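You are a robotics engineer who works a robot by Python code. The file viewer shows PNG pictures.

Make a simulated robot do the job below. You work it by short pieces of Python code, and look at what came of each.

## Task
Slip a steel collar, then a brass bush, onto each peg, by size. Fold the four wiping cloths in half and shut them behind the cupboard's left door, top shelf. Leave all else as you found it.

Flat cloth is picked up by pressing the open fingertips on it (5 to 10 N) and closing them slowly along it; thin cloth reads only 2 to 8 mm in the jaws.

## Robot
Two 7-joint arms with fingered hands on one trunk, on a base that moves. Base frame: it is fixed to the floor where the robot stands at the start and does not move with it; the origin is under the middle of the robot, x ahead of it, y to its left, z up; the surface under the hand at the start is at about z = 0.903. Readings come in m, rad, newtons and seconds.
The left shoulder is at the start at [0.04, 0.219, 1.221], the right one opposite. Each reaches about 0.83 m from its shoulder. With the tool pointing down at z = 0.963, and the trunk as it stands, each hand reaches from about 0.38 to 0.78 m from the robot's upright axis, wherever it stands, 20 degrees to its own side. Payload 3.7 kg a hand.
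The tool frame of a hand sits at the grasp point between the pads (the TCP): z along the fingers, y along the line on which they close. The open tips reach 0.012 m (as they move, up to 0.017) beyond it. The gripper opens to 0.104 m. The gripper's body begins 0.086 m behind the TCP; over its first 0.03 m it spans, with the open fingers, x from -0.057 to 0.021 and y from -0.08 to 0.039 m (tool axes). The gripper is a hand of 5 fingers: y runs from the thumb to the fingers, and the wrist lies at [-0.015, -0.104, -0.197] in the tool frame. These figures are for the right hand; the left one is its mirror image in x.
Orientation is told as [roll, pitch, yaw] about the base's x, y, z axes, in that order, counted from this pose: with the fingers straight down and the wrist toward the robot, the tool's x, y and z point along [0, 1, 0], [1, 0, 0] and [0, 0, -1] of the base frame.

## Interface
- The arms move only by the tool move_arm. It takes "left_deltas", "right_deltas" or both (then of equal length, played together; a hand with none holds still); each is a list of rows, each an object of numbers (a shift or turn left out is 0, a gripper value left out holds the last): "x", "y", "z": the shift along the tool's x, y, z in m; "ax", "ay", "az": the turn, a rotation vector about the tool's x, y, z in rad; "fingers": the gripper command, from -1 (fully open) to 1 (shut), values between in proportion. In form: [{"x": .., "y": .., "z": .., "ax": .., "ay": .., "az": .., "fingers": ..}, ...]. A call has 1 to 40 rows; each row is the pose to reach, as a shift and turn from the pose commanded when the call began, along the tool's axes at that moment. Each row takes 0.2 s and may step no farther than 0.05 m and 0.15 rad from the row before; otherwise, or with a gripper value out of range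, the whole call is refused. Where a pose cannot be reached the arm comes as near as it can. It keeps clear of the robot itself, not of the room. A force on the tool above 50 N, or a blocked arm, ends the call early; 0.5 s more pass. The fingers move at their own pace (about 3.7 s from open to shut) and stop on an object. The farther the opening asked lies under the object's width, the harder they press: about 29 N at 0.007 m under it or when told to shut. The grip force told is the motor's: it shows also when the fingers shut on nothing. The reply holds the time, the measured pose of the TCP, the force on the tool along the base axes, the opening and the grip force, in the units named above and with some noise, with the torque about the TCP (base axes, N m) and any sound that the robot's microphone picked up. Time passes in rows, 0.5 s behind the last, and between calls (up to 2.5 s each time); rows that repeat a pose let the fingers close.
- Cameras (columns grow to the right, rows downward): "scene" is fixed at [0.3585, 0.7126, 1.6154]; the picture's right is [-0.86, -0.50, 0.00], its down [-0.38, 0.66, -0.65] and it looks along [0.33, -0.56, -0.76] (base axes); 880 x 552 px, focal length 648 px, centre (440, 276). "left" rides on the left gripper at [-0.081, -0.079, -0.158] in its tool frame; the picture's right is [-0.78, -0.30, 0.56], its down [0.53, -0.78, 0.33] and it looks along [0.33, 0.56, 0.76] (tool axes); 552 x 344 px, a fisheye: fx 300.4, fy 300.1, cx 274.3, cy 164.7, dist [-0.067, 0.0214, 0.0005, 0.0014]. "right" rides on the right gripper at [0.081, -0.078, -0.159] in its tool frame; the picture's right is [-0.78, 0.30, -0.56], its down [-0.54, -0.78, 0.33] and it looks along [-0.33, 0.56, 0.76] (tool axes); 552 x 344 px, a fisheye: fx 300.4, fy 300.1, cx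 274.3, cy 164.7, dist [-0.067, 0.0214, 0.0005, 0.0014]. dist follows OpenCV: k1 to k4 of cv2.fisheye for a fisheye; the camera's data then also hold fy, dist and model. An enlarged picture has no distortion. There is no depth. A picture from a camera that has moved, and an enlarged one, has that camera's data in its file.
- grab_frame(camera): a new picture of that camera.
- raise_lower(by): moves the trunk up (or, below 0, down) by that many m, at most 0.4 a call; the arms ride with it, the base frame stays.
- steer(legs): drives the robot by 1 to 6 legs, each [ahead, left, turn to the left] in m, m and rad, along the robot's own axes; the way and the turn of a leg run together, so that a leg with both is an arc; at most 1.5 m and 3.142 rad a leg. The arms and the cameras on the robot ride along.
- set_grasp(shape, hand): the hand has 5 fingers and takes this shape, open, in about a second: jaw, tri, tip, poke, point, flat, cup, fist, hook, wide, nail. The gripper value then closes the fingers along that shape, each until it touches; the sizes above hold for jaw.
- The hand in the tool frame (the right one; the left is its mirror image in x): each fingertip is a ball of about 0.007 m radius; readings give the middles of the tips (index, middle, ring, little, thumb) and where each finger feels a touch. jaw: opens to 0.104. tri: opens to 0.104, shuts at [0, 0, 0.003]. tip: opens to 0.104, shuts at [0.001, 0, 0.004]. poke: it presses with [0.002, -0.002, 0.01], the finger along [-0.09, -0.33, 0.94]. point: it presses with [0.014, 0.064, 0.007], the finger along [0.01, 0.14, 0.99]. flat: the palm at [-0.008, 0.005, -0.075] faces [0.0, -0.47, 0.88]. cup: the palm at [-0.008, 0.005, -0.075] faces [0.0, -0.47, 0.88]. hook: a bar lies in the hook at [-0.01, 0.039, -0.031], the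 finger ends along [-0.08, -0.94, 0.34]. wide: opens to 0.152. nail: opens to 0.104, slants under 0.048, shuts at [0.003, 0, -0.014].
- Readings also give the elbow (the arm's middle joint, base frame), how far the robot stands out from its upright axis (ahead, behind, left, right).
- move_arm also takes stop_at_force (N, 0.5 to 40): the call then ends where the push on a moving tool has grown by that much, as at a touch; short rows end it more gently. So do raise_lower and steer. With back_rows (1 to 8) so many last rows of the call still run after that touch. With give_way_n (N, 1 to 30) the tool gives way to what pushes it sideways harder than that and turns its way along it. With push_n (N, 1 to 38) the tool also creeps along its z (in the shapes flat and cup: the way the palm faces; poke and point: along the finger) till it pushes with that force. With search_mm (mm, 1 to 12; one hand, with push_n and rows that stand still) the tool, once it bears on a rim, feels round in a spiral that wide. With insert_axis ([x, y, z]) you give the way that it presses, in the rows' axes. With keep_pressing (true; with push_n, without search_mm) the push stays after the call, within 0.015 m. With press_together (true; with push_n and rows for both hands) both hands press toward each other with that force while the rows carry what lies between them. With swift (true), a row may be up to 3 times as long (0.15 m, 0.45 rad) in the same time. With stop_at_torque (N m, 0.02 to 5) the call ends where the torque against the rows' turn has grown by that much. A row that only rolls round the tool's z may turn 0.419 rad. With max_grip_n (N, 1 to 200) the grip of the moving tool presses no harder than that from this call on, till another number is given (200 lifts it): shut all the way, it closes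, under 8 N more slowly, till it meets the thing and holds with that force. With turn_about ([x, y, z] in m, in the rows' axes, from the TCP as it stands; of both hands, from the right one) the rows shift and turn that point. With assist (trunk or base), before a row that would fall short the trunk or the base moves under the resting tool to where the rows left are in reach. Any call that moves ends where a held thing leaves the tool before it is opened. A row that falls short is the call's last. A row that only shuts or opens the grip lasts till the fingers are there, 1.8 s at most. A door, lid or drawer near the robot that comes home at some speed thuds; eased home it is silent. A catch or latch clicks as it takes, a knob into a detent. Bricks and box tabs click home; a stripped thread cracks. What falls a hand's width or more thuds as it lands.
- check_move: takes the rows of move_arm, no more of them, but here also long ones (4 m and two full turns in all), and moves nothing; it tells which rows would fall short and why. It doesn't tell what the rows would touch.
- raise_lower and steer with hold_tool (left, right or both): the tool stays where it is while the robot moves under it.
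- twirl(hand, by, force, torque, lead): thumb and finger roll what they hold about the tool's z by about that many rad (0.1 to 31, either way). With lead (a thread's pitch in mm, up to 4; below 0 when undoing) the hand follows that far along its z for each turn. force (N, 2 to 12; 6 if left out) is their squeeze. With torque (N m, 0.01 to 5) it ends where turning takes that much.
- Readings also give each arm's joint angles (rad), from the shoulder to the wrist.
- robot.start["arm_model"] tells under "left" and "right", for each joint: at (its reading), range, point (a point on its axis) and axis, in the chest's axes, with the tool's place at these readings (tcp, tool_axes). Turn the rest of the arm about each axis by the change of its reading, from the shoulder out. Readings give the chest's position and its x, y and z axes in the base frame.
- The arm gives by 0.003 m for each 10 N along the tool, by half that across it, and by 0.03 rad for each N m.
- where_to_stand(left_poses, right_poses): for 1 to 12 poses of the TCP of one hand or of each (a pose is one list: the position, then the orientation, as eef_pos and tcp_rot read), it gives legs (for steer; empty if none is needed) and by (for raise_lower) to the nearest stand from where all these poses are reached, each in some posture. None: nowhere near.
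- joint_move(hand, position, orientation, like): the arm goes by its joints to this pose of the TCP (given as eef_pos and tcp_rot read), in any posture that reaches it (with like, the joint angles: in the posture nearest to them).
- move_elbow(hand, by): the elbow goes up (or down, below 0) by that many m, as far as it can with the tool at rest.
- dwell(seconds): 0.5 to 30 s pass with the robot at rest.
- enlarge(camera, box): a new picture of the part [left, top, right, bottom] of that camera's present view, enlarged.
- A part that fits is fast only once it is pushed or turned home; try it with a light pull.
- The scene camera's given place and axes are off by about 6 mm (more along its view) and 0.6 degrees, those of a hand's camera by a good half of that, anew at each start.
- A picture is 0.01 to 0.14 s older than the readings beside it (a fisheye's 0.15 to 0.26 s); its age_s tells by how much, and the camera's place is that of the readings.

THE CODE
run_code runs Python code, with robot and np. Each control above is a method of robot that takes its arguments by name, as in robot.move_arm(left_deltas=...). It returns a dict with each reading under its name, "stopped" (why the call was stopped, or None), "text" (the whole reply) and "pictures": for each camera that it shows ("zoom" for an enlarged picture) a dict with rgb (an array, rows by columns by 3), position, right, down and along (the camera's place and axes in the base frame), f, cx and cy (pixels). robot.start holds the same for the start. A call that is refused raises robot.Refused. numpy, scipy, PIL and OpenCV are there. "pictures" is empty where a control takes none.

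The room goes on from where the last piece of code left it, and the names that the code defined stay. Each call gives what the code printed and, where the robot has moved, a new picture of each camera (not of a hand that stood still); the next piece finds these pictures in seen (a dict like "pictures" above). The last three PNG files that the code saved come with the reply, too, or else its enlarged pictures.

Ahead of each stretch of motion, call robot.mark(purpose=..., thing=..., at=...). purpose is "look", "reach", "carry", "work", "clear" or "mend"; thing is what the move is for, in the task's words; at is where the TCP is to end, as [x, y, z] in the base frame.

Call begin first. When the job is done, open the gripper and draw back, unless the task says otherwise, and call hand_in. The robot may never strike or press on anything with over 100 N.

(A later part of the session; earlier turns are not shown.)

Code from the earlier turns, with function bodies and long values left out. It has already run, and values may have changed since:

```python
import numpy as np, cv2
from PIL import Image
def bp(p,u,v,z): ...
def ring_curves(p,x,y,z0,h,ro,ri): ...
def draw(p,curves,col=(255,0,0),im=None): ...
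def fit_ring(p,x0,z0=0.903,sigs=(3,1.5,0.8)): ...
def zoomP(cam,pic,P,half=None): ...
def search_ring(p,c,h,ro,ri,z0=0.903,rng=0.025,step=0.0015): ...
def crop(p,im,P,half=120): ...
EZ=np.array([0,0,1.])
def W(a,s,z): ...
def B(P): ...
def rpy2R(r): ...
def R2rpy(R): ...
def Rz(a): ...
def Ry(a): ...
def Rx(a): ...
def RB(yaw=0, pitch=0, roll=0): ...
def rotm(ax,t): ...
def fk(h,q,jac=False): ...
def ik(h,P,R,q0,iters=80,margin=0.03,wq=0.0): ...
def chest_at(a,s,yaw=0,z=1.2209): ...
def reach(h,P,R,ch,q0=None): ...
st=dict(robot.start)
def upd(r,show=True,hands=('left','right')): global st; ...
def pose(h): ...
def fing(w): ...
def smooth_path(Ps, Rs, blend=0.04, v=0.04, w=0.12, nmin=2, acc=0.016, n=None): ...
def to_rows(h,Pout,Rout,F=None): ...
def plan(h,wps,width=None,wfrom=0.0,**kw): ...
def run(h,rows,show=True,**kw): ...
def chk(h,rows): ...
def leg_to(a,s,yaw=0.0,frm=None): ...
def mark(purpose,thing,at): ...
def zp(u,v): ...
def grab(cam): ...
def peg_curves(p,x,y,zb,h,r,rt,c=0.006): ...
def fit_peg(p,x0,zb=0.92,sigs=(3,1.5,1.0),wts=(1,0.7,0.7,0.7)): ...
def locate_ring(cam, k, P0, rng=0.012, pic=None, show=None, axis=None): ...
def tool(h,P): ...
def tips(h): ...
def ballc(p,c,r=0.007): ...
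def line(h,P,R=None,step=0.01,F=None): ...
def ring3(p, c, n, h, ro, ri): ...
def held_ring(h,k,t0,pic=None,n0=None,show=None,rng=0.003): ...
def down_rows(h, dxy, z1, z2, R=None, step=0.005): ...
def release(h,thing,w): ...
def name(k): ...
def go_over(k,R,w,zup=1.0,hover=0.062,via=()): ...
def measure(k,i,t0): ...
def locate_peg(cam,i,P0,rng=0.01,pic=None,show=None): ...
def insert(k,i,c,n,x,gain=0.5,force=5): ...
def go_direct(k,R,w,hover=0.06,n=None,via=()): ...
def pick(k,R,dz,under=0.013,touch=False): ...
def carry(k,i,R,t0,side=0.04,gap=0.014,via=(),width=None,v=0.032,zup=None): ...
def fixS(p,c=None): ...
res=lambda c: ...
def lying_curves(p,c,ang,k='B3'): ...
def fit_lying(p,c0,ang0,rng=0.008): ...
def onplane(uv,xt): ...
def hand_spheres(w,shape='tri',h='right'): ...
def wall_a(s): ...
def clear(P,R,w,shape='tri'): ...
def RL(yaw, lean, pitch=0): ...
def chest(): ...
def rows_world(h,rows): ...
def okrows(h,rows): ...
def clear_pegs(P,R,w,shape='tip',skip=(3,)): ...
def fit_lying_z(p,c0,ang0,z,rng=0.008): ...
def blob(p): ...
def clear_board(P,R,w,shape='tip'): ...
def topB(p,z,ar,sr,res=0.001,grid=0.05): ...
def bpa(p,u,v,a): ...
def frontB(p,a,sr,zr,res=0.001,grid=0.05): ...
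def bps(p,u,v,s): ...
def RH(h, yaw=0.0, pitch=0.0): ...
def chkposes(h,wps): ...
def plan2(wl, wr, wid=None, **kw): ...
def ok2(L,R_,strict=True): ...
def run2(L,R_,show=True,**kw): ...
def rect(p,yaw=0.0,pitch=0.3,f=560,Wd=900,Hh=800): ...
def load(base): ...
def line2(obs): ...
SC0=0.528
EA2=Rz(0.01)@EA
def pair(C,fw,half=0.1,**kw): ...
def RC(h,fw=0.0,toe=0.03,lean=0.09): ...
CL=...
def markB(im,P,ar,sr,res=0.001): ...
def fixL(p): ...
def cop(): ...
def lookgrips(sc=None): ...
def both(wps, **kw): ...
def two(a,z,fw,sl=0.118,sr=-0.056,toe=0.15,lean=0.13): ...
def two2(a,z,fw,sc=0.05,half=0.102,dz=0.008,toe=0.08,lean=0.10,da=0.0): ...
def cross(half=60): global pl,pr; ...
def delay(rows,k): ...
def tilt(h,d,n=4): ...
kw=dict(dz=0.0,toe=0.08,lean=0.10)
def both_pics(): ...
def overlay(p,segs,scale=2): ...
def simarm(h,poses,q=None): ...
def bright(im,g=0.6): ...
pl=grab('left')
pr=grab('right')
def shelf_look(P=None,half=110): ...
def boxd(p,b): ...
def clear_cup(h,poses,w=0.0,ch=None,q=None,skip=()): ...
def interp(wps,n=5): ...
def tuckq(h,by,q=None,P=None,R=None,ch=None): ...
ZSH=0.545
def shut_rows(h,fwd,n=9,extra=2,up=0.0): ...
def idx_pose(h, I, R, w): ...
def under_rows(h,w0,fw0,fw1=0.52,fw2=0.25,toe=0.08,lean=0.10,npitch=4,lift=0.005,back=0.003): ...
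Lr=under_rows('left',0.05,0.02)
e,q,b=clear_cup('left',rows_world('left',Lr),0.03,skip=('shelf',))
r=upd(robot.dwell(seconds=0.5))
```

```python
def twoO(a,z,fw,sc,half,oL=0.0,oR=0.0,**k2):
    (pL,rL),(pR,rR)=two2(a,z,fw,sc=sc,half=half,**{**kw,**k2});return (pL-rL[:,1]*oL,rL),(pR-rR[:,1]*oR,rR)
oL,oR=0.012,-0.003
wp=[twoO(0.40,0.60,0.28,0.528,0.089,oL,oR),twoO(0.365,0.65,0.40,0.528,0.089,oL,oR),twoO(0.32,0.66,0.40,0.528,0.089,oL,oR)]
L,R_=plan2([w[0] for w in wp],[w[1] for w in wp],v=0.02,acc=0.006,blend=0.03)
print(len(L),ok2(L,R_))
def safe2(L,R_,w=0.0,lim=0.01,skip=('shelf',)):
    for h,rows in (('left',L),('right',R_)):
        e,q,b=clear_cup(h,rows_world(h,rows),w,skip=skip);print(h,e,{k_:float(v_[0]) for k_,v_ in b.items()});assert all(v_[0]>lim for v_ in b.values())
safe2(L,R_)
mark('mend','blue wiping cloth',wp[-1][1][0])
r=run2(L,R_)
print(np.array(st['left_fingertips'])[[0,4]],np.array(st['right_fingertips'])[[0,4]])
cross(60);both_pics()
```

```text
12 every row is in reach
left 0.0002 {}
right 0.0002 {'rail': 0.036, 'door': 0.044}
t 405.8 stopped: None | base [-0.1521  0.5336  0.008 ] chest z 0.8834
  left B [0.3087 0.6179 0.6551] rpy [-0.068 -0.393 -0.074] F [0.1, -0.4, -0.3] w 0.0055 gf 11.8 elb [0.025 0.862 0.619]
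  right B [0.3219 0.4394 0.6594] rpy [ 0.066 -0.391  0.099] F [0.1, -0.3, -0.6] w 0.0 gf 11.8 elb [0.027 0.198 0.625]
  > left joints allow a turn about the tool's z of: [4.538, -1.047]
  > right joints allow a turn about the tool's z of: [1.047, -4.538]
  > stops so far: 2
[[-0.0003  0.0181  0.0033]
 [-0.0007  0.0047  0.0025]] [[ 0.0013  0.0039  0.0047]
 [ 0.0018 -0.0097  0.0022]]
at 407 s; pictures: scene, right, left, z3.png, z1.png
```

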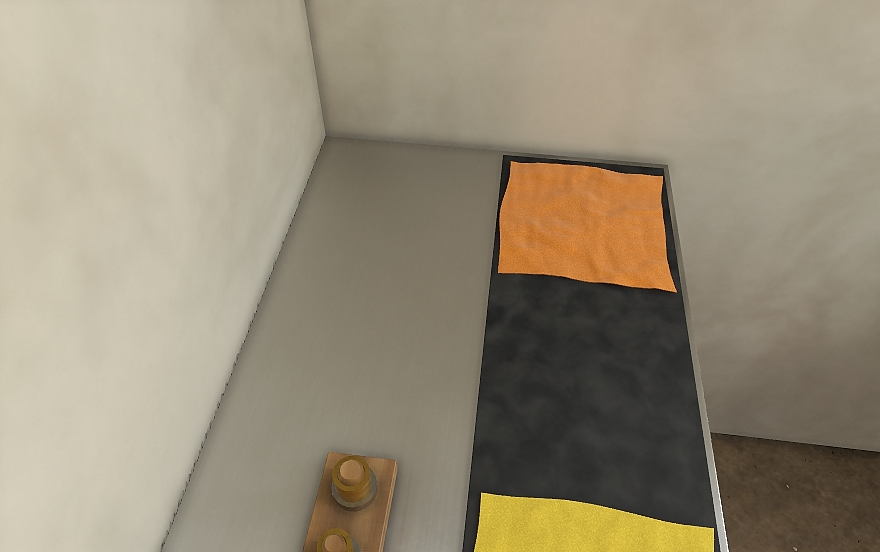

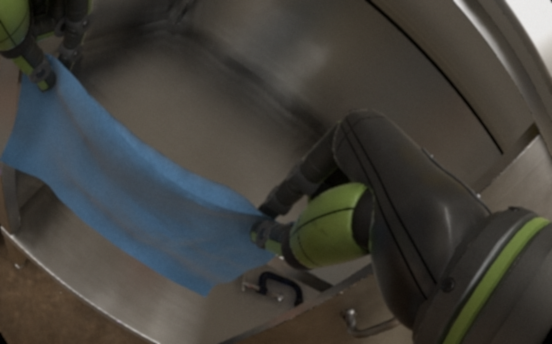

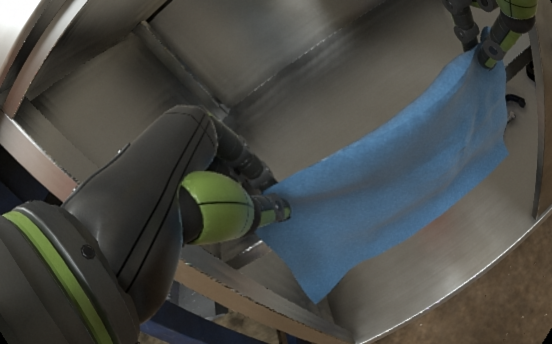

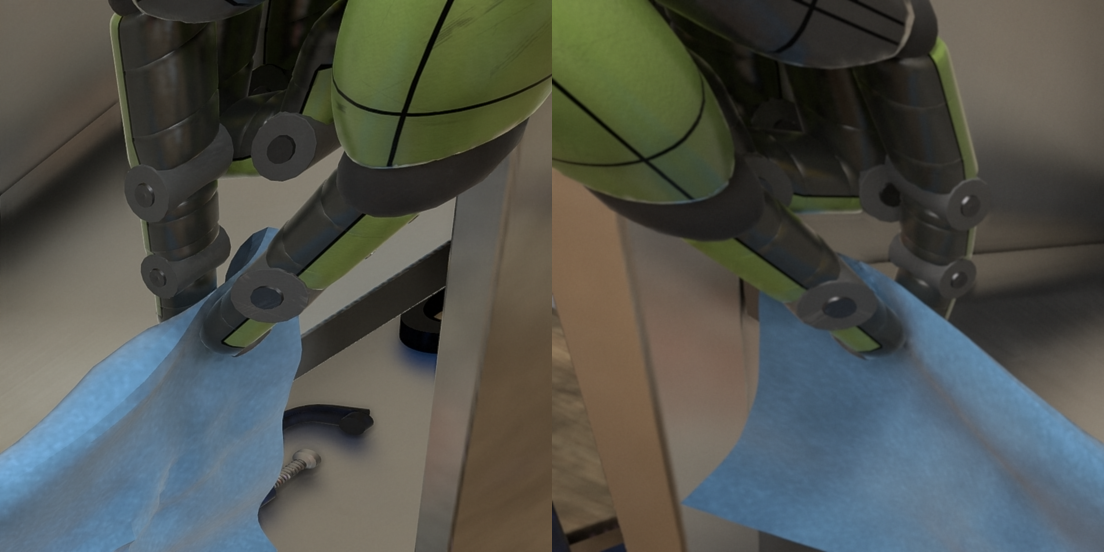

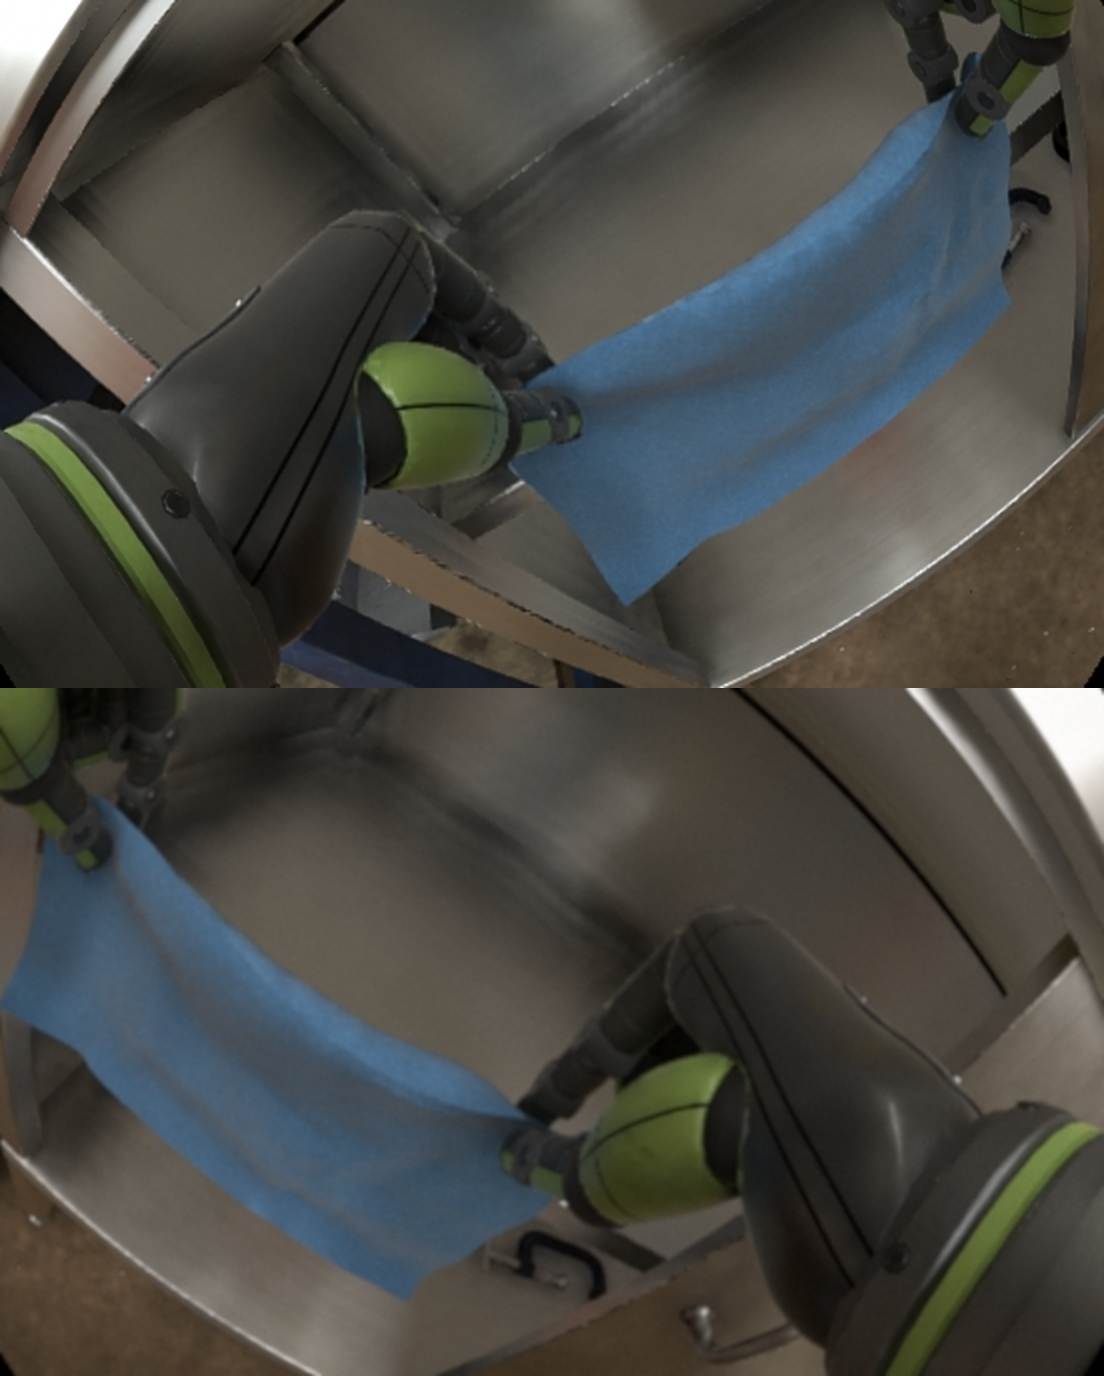

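```python
path=[(0.32,0.592,0.38),(0.44,0.594,0.40),(0.595,0.597,0.45),(0.625,0.570,0.45)]
wp=[twoO(a,z,fw,0.528,0.089,oL,oR) for a,z,fw in path]
L,R_=plan2([w[0] for w in wp],[w[1] for w in wp],v=0.022,acc=0.006,blend=0.025)
print(len(L),ok2(L,R_));safe2(L,R_)
mark('carry','blue wiping cloth',wp[-1][1][0])
r=run2(L,R_)
print(st['left_joint angles'],st['right_joint angles'])
cross(60);both_pics()
```

```text
22 every row is in reach
left 0.0002 {'ljamb': 0.013, 'wood': 0.019}
right 0.0002 {'rail': 0.046, 'door': 0.012, 'handle': 0.031}
t 413.8 stopped: None | base [-0.1521  0.5336  0.008 ] chest z 0.8838
  left B [0.6156 0.6168 0.5653] rpy [-0.061 -0.447 -0.084] F [0.1, -0.2, -0.3] w 0.0055 gf 12.0 elb [0.162 0.755 0.728]
  right B [0.6286 0.4386 0.572 ] rpy [ 0.058 -0.452  0.094] F [0.3, -0.1, -0.5] w 0.0 gf 11.9 elb [0.169 0.316 0.738]
  > left joints allow a turn about the tool's z of: [0.175, -0.698]
  > right joints allow a turn about the tool's z of: [0.698, 0.0]
  > stops so far: 2
[1.007, 0.037, -0.716, 0.656, 0.145, -0.487, 0.585] [1.04, 0.045, -0.663, 0.585, 0.23, -0.447, 0.454]
at 414 s; pictures: scene, right, left, z3.png, z1.png
```

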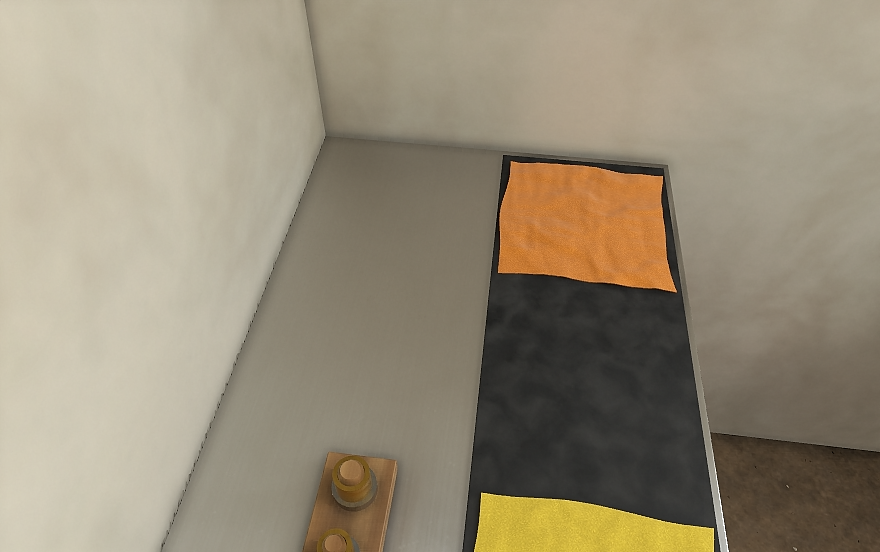

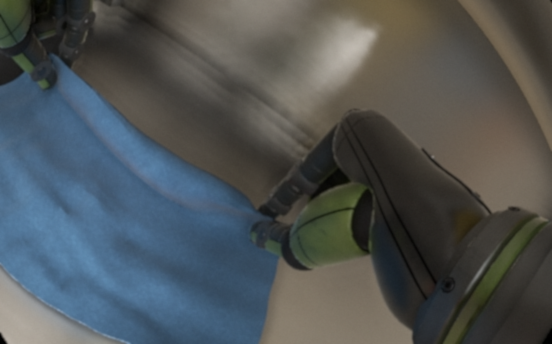

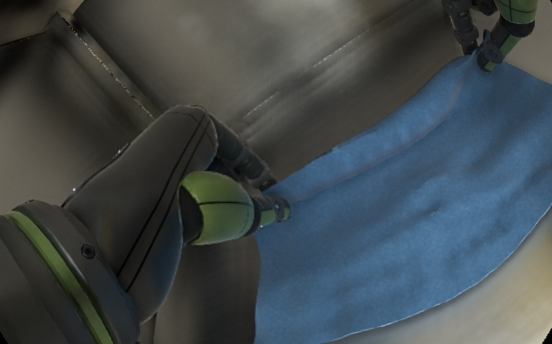

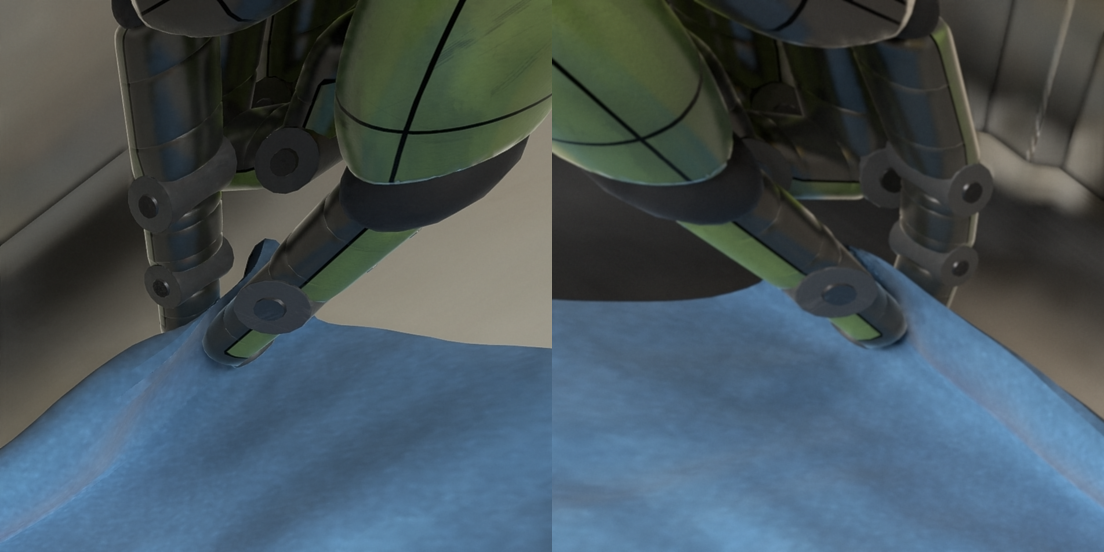

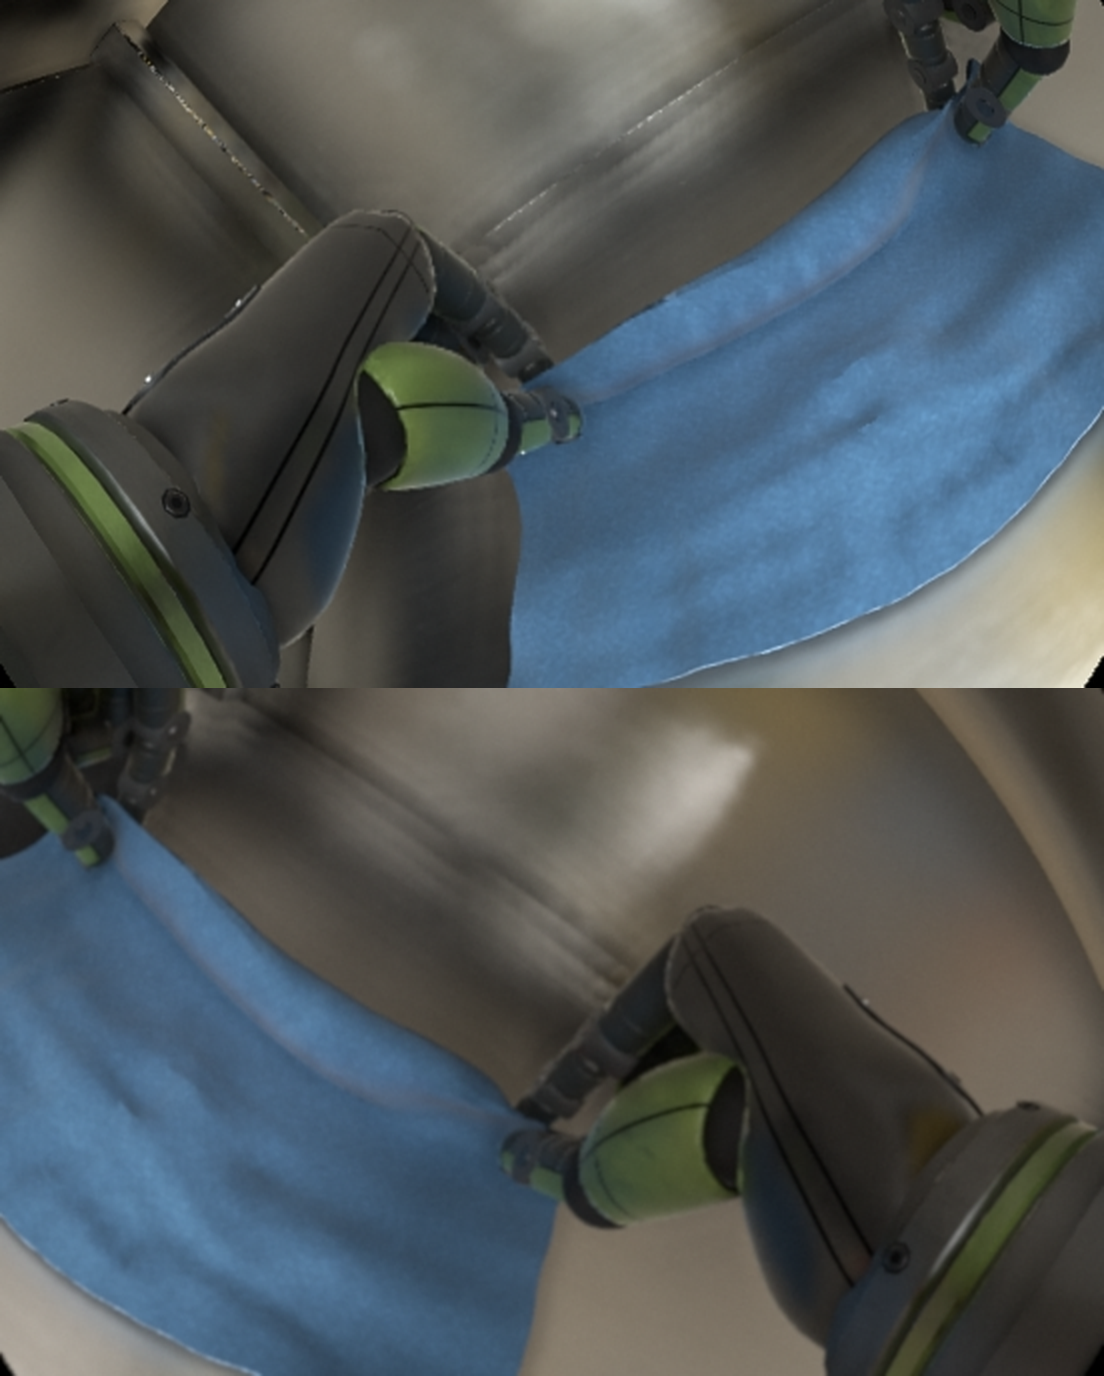

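```python
print('top edge',[B(bp(pr,u,v,ZSH+0.005)).round(3) for u,v in [(5,268),(60,315),(125,342)]],[B(bp(fixL(pl),u,v,ZSH+0.005)).round(3) for u,v in [(340,340),(450,298),(548,207)]])
def release_rows(a0,z0,fw,sc=0.528,half=0.089,w=0.035):
    # open in place while easing up, then rise and leave
    wp=[two2(a0,z0+0.008,fw,sc=sc,half=half,**kw)]
    L,R_=plan2([x[0] for x in wp],[x[1] for x in wp],n=5)
    for rows in (L,R_):
        for q in rows: q['fingers']=fing(w)
    return L,R_
PL,RL_=pose('left');PR,RR_=pose('right')
def seq_rows(h,segs):
    # segs: list of (waypoints, dict of path options, width) played one after another
    P,R=pose(h);Ps=[];Rs=[];F=[]
    for wps,o,w in segs:
        Po,Ro,ss,c=smooth_path([P]+[x[0] for x in wps],[R]+[x[1] for x in wps],**o)
        Ps+=list(Po);Rs+=list(Ro);F+=[None if w is None else fing(w)]*len(Po);P,R=wps[-1]
    return to_rows(h,Ps,Rs,F)
def seq2(segs):
    out=[]
    ns=[]
    for k,(wps,o,w) in enumerate(segs):
        if 'n' not in o:
            n=0
            for i,h in enumerate(('left','right')):
                P,R=pose(h) if k==0 else segs[k-1][0][-1][i]
                n=max(n,len(smooth_path([P]+[x[i][0] for x in wps],[R]+[x[i][1] for x in wps],**o)[0]))
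            o=dict(o,n=n)
        ns.append(o)
    return [seq_rows(h,[([x[i] for x in wps],o,w) for (wps,_,w),o in zip(segs,ns)]) for i,h in enumerate(('left','right'))]
T=lambda a,z,fw,half=0.089,sc=0.528: two2(a,z,fw,sc=sc,half=half,**kw)
L,R_=seq2([([T(0.630,0.578,0.45)],dict(n=6),0.035),([T(0.625,0.625,0.55),T(0.52,0.645,0.62),T(0.40,0.67,0.55,0.095)],dict(v=0.03,acc=0.008,blend=0.03),0.035)])
print(len(L),ok2(L,R_));safe2(L,R_,0.035,0.008)
mark('clear','blue wiping cloth',W(0.40,0.433,0.67))
r=run2(L,R_)
pl=grab('left');pr=grab('right');both_pics();shelf_look(W(0.58,SC0,ZSH))
```

```text
top edge [array([0.513, 0.548, 0.55 ]), array([0.513, 0.516, 0.55 ]), array([0.519, 0.485, 0.55 ])] [array([0.524, 0.605, 0.55 ]), array([0.516, 0.551, 0.55 ]), array([0.52 , 0.487, 0.55 ])]
19 every row is in reach
left 0.0001 {'rail': 0.036, 'ljamb': 0.01, 'wood': 0.018}
right 0.0001 {'rail': 0.036, 'door': 0.012, 'handle': 0.034}
t 418.5 stopped: None | base [-0.1521  0.5336  0.008 ] chest z 0.883
  left B [0.3991 0.6227 0.6692] rpy [-0.047 -0.552 -0.079] F [0.2, -0.3, -0.2] w 0.0355 gf 0.1 elb [0.052 0.859 0.634]
  right B [0.4002 0.4315 0.67  ] rpy [ 0.053 -0.546  0.106] F [0.3, -0.1, -0.7] w 0.0359 gf 0.0 elb [0.043 0.202 0.631]
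  > left joints allow a turn about the tool's z of: [4.363, -1.222]
  > right joints allow a turn about the tool's z of: [1.222, -4.363]
  > stops so far: 2
at 418 s; pictures: scene, right, left, z1.png, z2.png, z3.png
```

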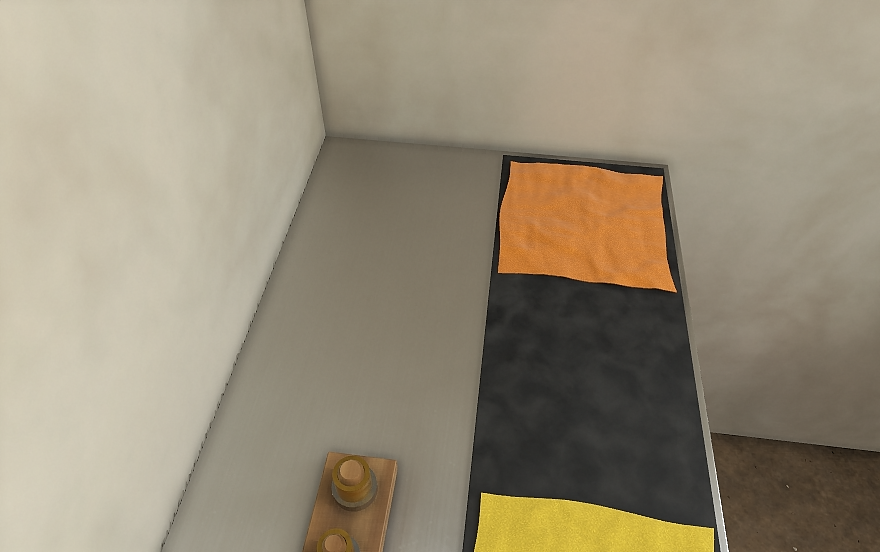

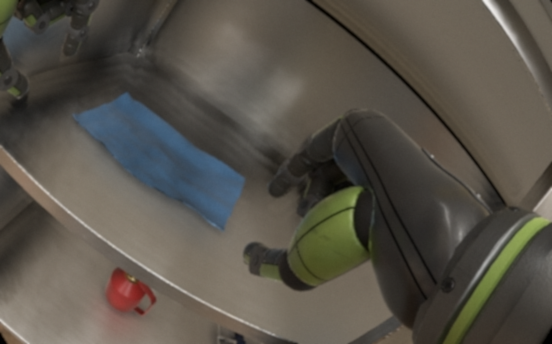

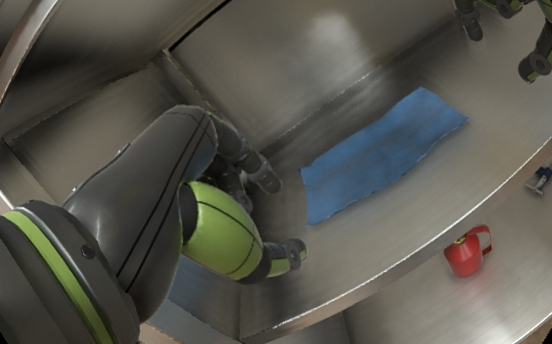

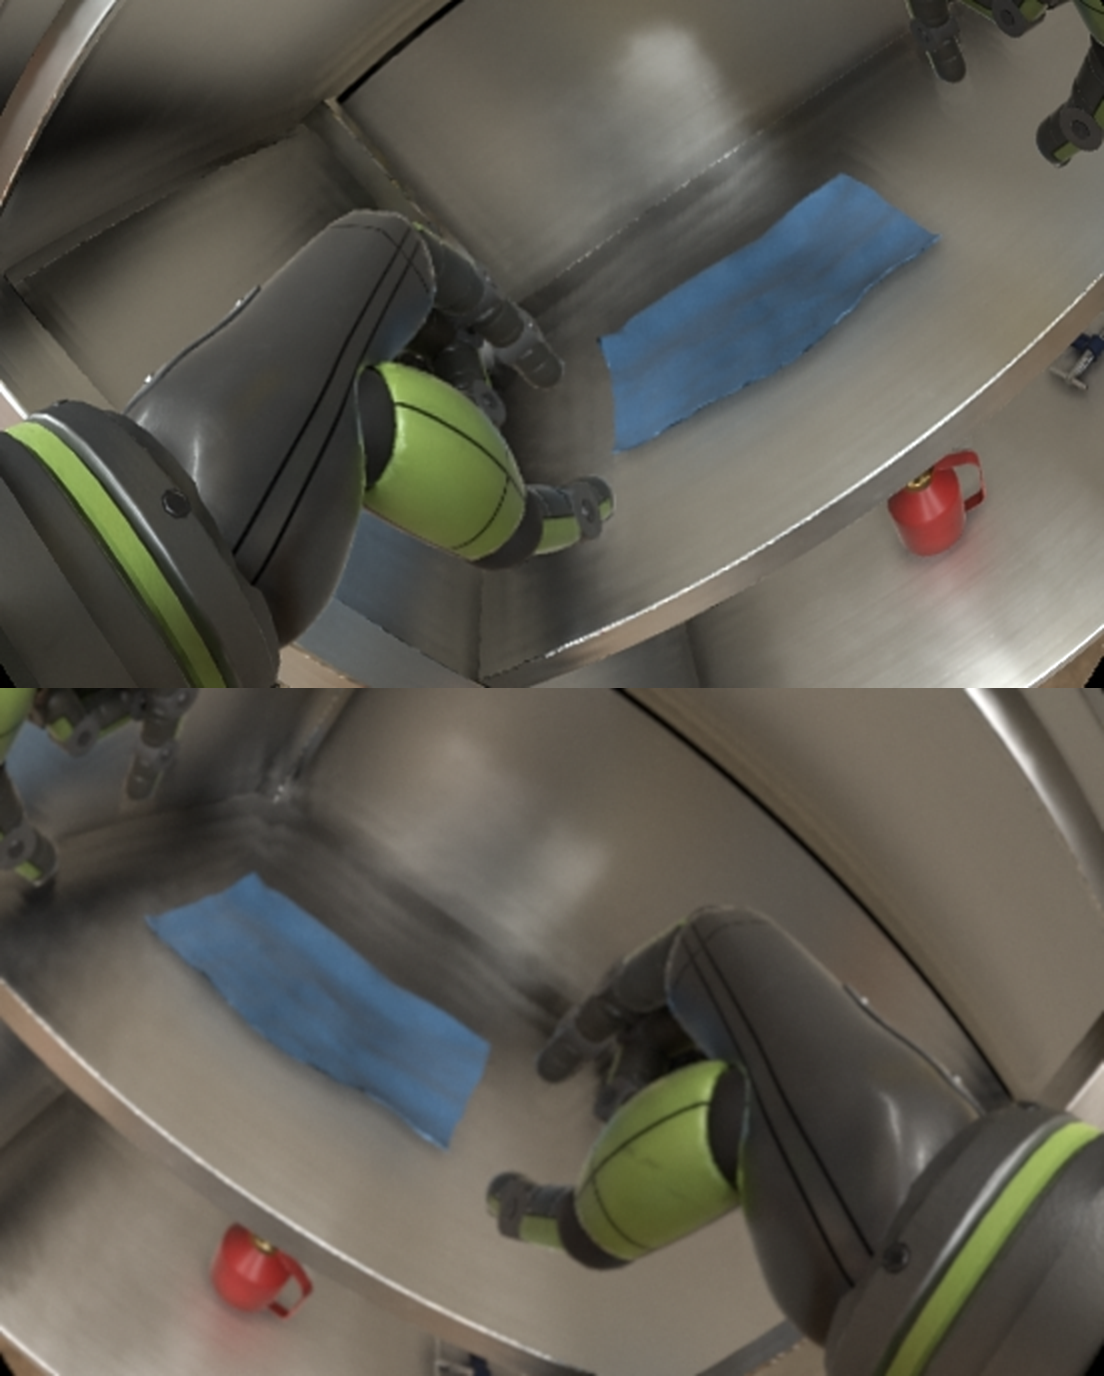

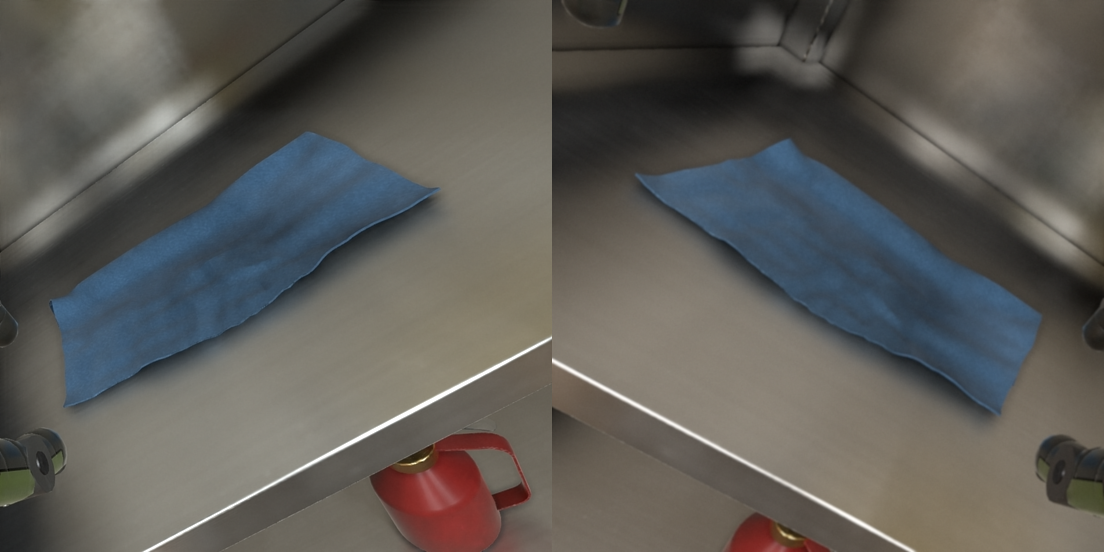

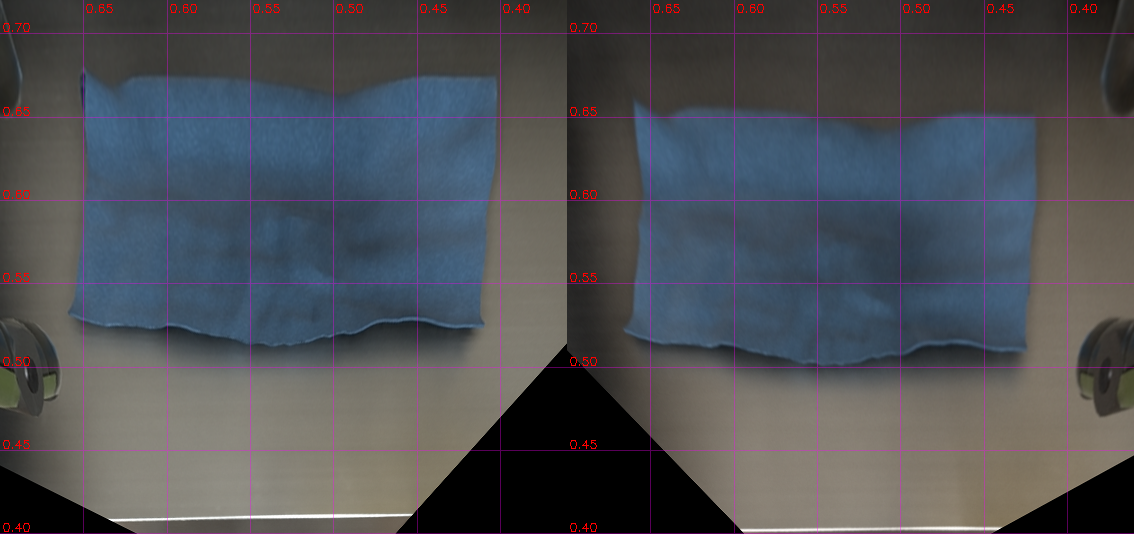

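```python
L,R_=seq2([([T(0.262,0.615,0.5,0.095,0.54)],dict(v=0.035,acc=0.012),0.047)])
print(len(L),ok2(L,R_))
mark('reach','white wiping cloth',W(0.466,0.535,0.915))
r=run2(L,R_)
r=upd(robot.raise_lower(by=0.34))
pl=grab('left');pr=grab('right');both_pics()
print(CL)
```

```text
8 every row is in reach
t 421.1 stopped: None | base [-0.1521  0.5336  0.008 ] chest z 0.8828
  left B [0.2619 0.6353 0.6151] rpy [-0.059 -0.501 -0.081] F [0.0, 0.0, -0.1] w 0.0456 gf 0.0 elb [-0.06   0.898  0.605]
  right B [0.2628 0.445  0.6144] rpy [ 0.057 -0.503  0.102] F [0.2, 0.0, -0.6] w 0.0468 gf 0.1 elb [-0.065  0.185  0.598]
  > left joints allow a turn about the tool's z of: [5.585, -1.047]
  > right joints allow a turn about the tool's z of: [1.047, -5.585]
  > stops so far: 2
t 425.8 stopped: None | base [-0.1521  0.5336  0.008 ] chest z 1.2229
  left B [0.2633 0.6353 0.953 ] rpy [-0.059 -0.497 -0.082] F [0.4, -0.2, -0.1] w 0.0456 gf 0.1 elb [-0.059  0.901  0.946]
  right B [0.2636 0.4447 0.953 ] rpy [ 0.056 -0.501  0.102] F [0.3, 0.1, -0.8] w 0.0468 gf 0.0 elb [-0.066  0.186  0.938]
  > stops so far: 2
{'blue': array([0.4168, 0.2269, 0.902 ]), 'orange': array([ 0.5325, -0.0402,  0.902 ]), 'yellow': array([0.3023, 0.4911, 0.902 ]), 'white': array([0.1881, 0.7599, 0.902 ])}
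at 426 s; pictures: scene, right, left, z1.png
```

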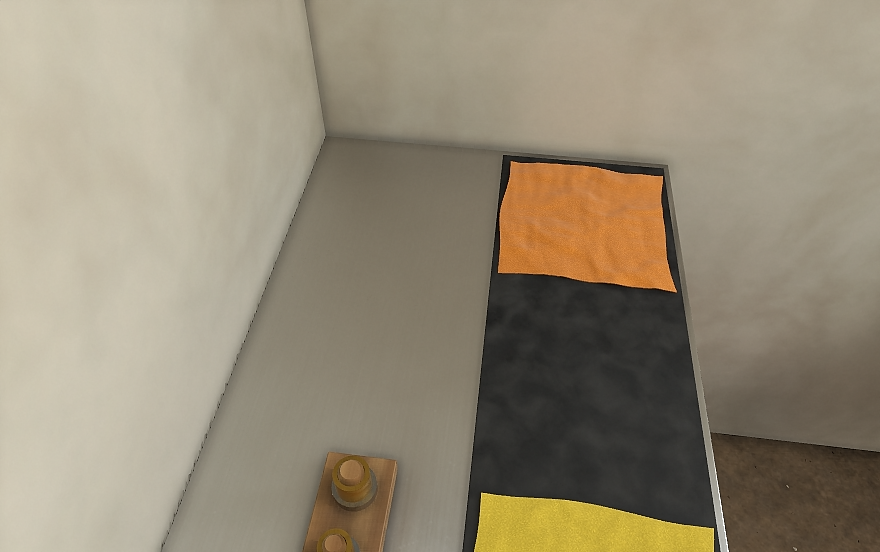

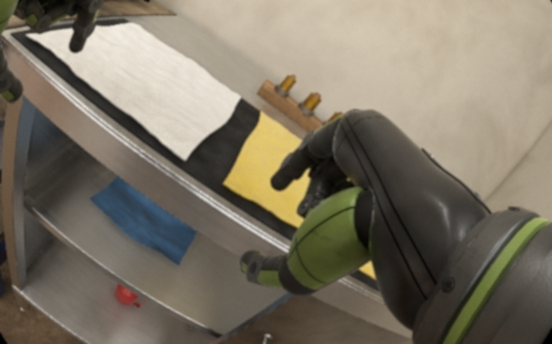

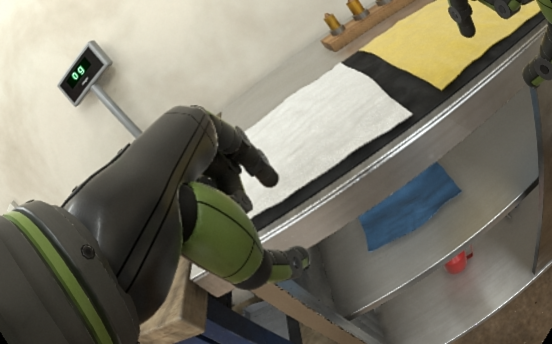

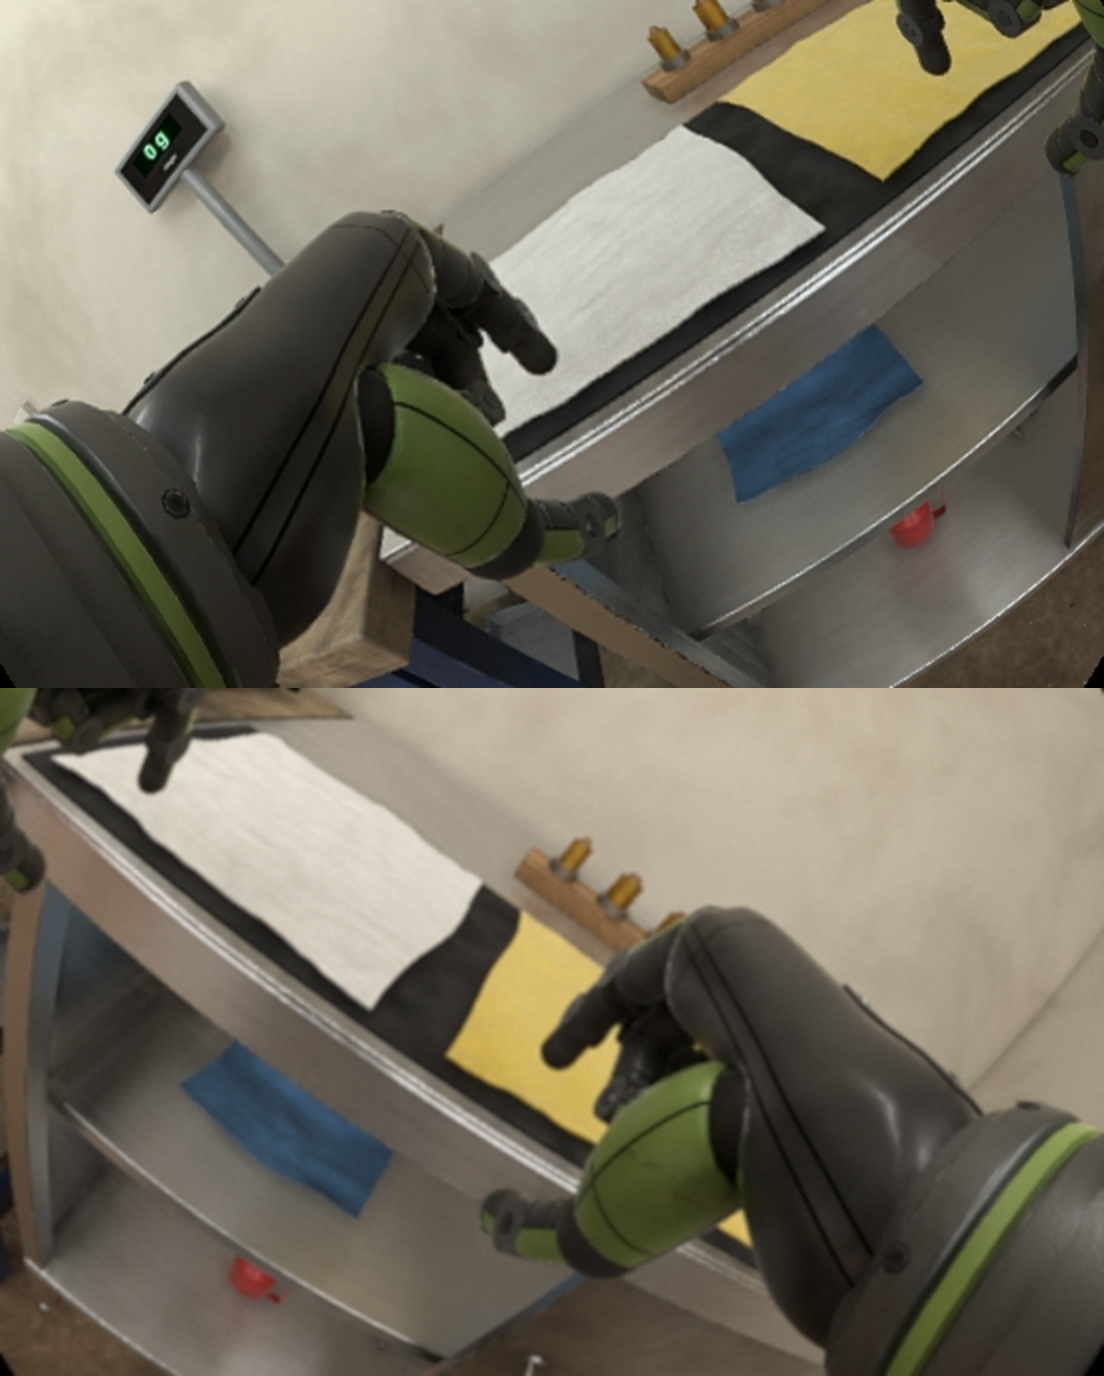

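```python
Image.fromarray(np.vstack([topB(fixL(pl),0.903,(0.30,0.64),(0.18,0.82),0.0007),topB(pr,0.903,(0.30,0.64),(0.18,0.82),0.0007)])).save('z1.png')
print({k:B(v).round(3) for k,v in CL.items()})
```

```text
{'blue': array([0.472, 0.049, 0.902]), 'orange': array([ 0.476, -0.242,  0.902]), 'yellow': array([0.468, 0.337, 0.902]), 'white': array([0.466, 0.629, 0.902])}
at 426 s; pictures: z1.png
```

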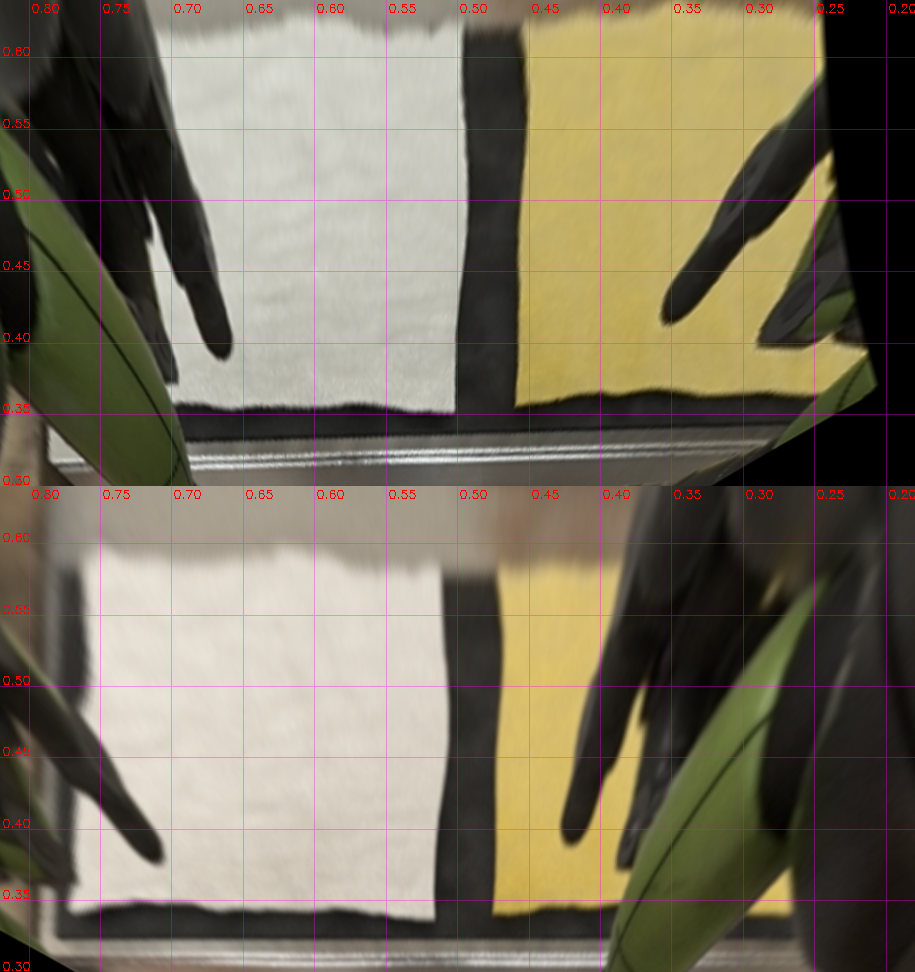

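```python
L,R_=seq2([([T(0.36,0.975,0.25,0.096,0.59),T(0.468,0.965,0.05,0.096,0.634),T(0.468,0.94,0.012,0.096,0.634)],dict(v=0.035,acc=0.012,blend=0.03),0.047)])
print(len(L),ok2(L,R_))
mark('reach','white wiping cloth',W(0.468,0.538,0.915))
r=run2(L,R_)
pl=grab('left');pr=grab('right');both_pics()
def tops(ar,sr,z=0.903,res=0.0007):
    Image.fromarray(np.hstack([topB(fixL(pl),z,ar,sr,res),topB(pr,z,ar,sr,res)])).save('z2.png')
tops((0.30,0.64),(0.46,0.81),0.903,0.0006)
```

```text
11 every row is in reach
t 429.2 stopped: None | base [-0.1521  0.5336  0.008 ] chest z 1.2229
  left B [0.4661 0.7297 0.9422] rpy [-0.098 -0.014 -0.072] F [0.3, -0.3, -0.2] w 0.0456 gf 0.0 elb [0.107 0.883 1.035]
  right B [0.4667 0.5386 0.9415] rpy [ 0.098 -0.012  0.087] F [0.4, 0.1, -0.2] w 0.0468 gf 0.0 elb [0.15  0.313 1.044]
  > left joints allow a turn about the tool's z of: [1.396, -1.92]
  > right joints allow a turn about the tool's z of: [1.222, -1.396]
  > stops so far: 2
at 429 s; pictures: scene, right, left, z1.png, z2.png
```

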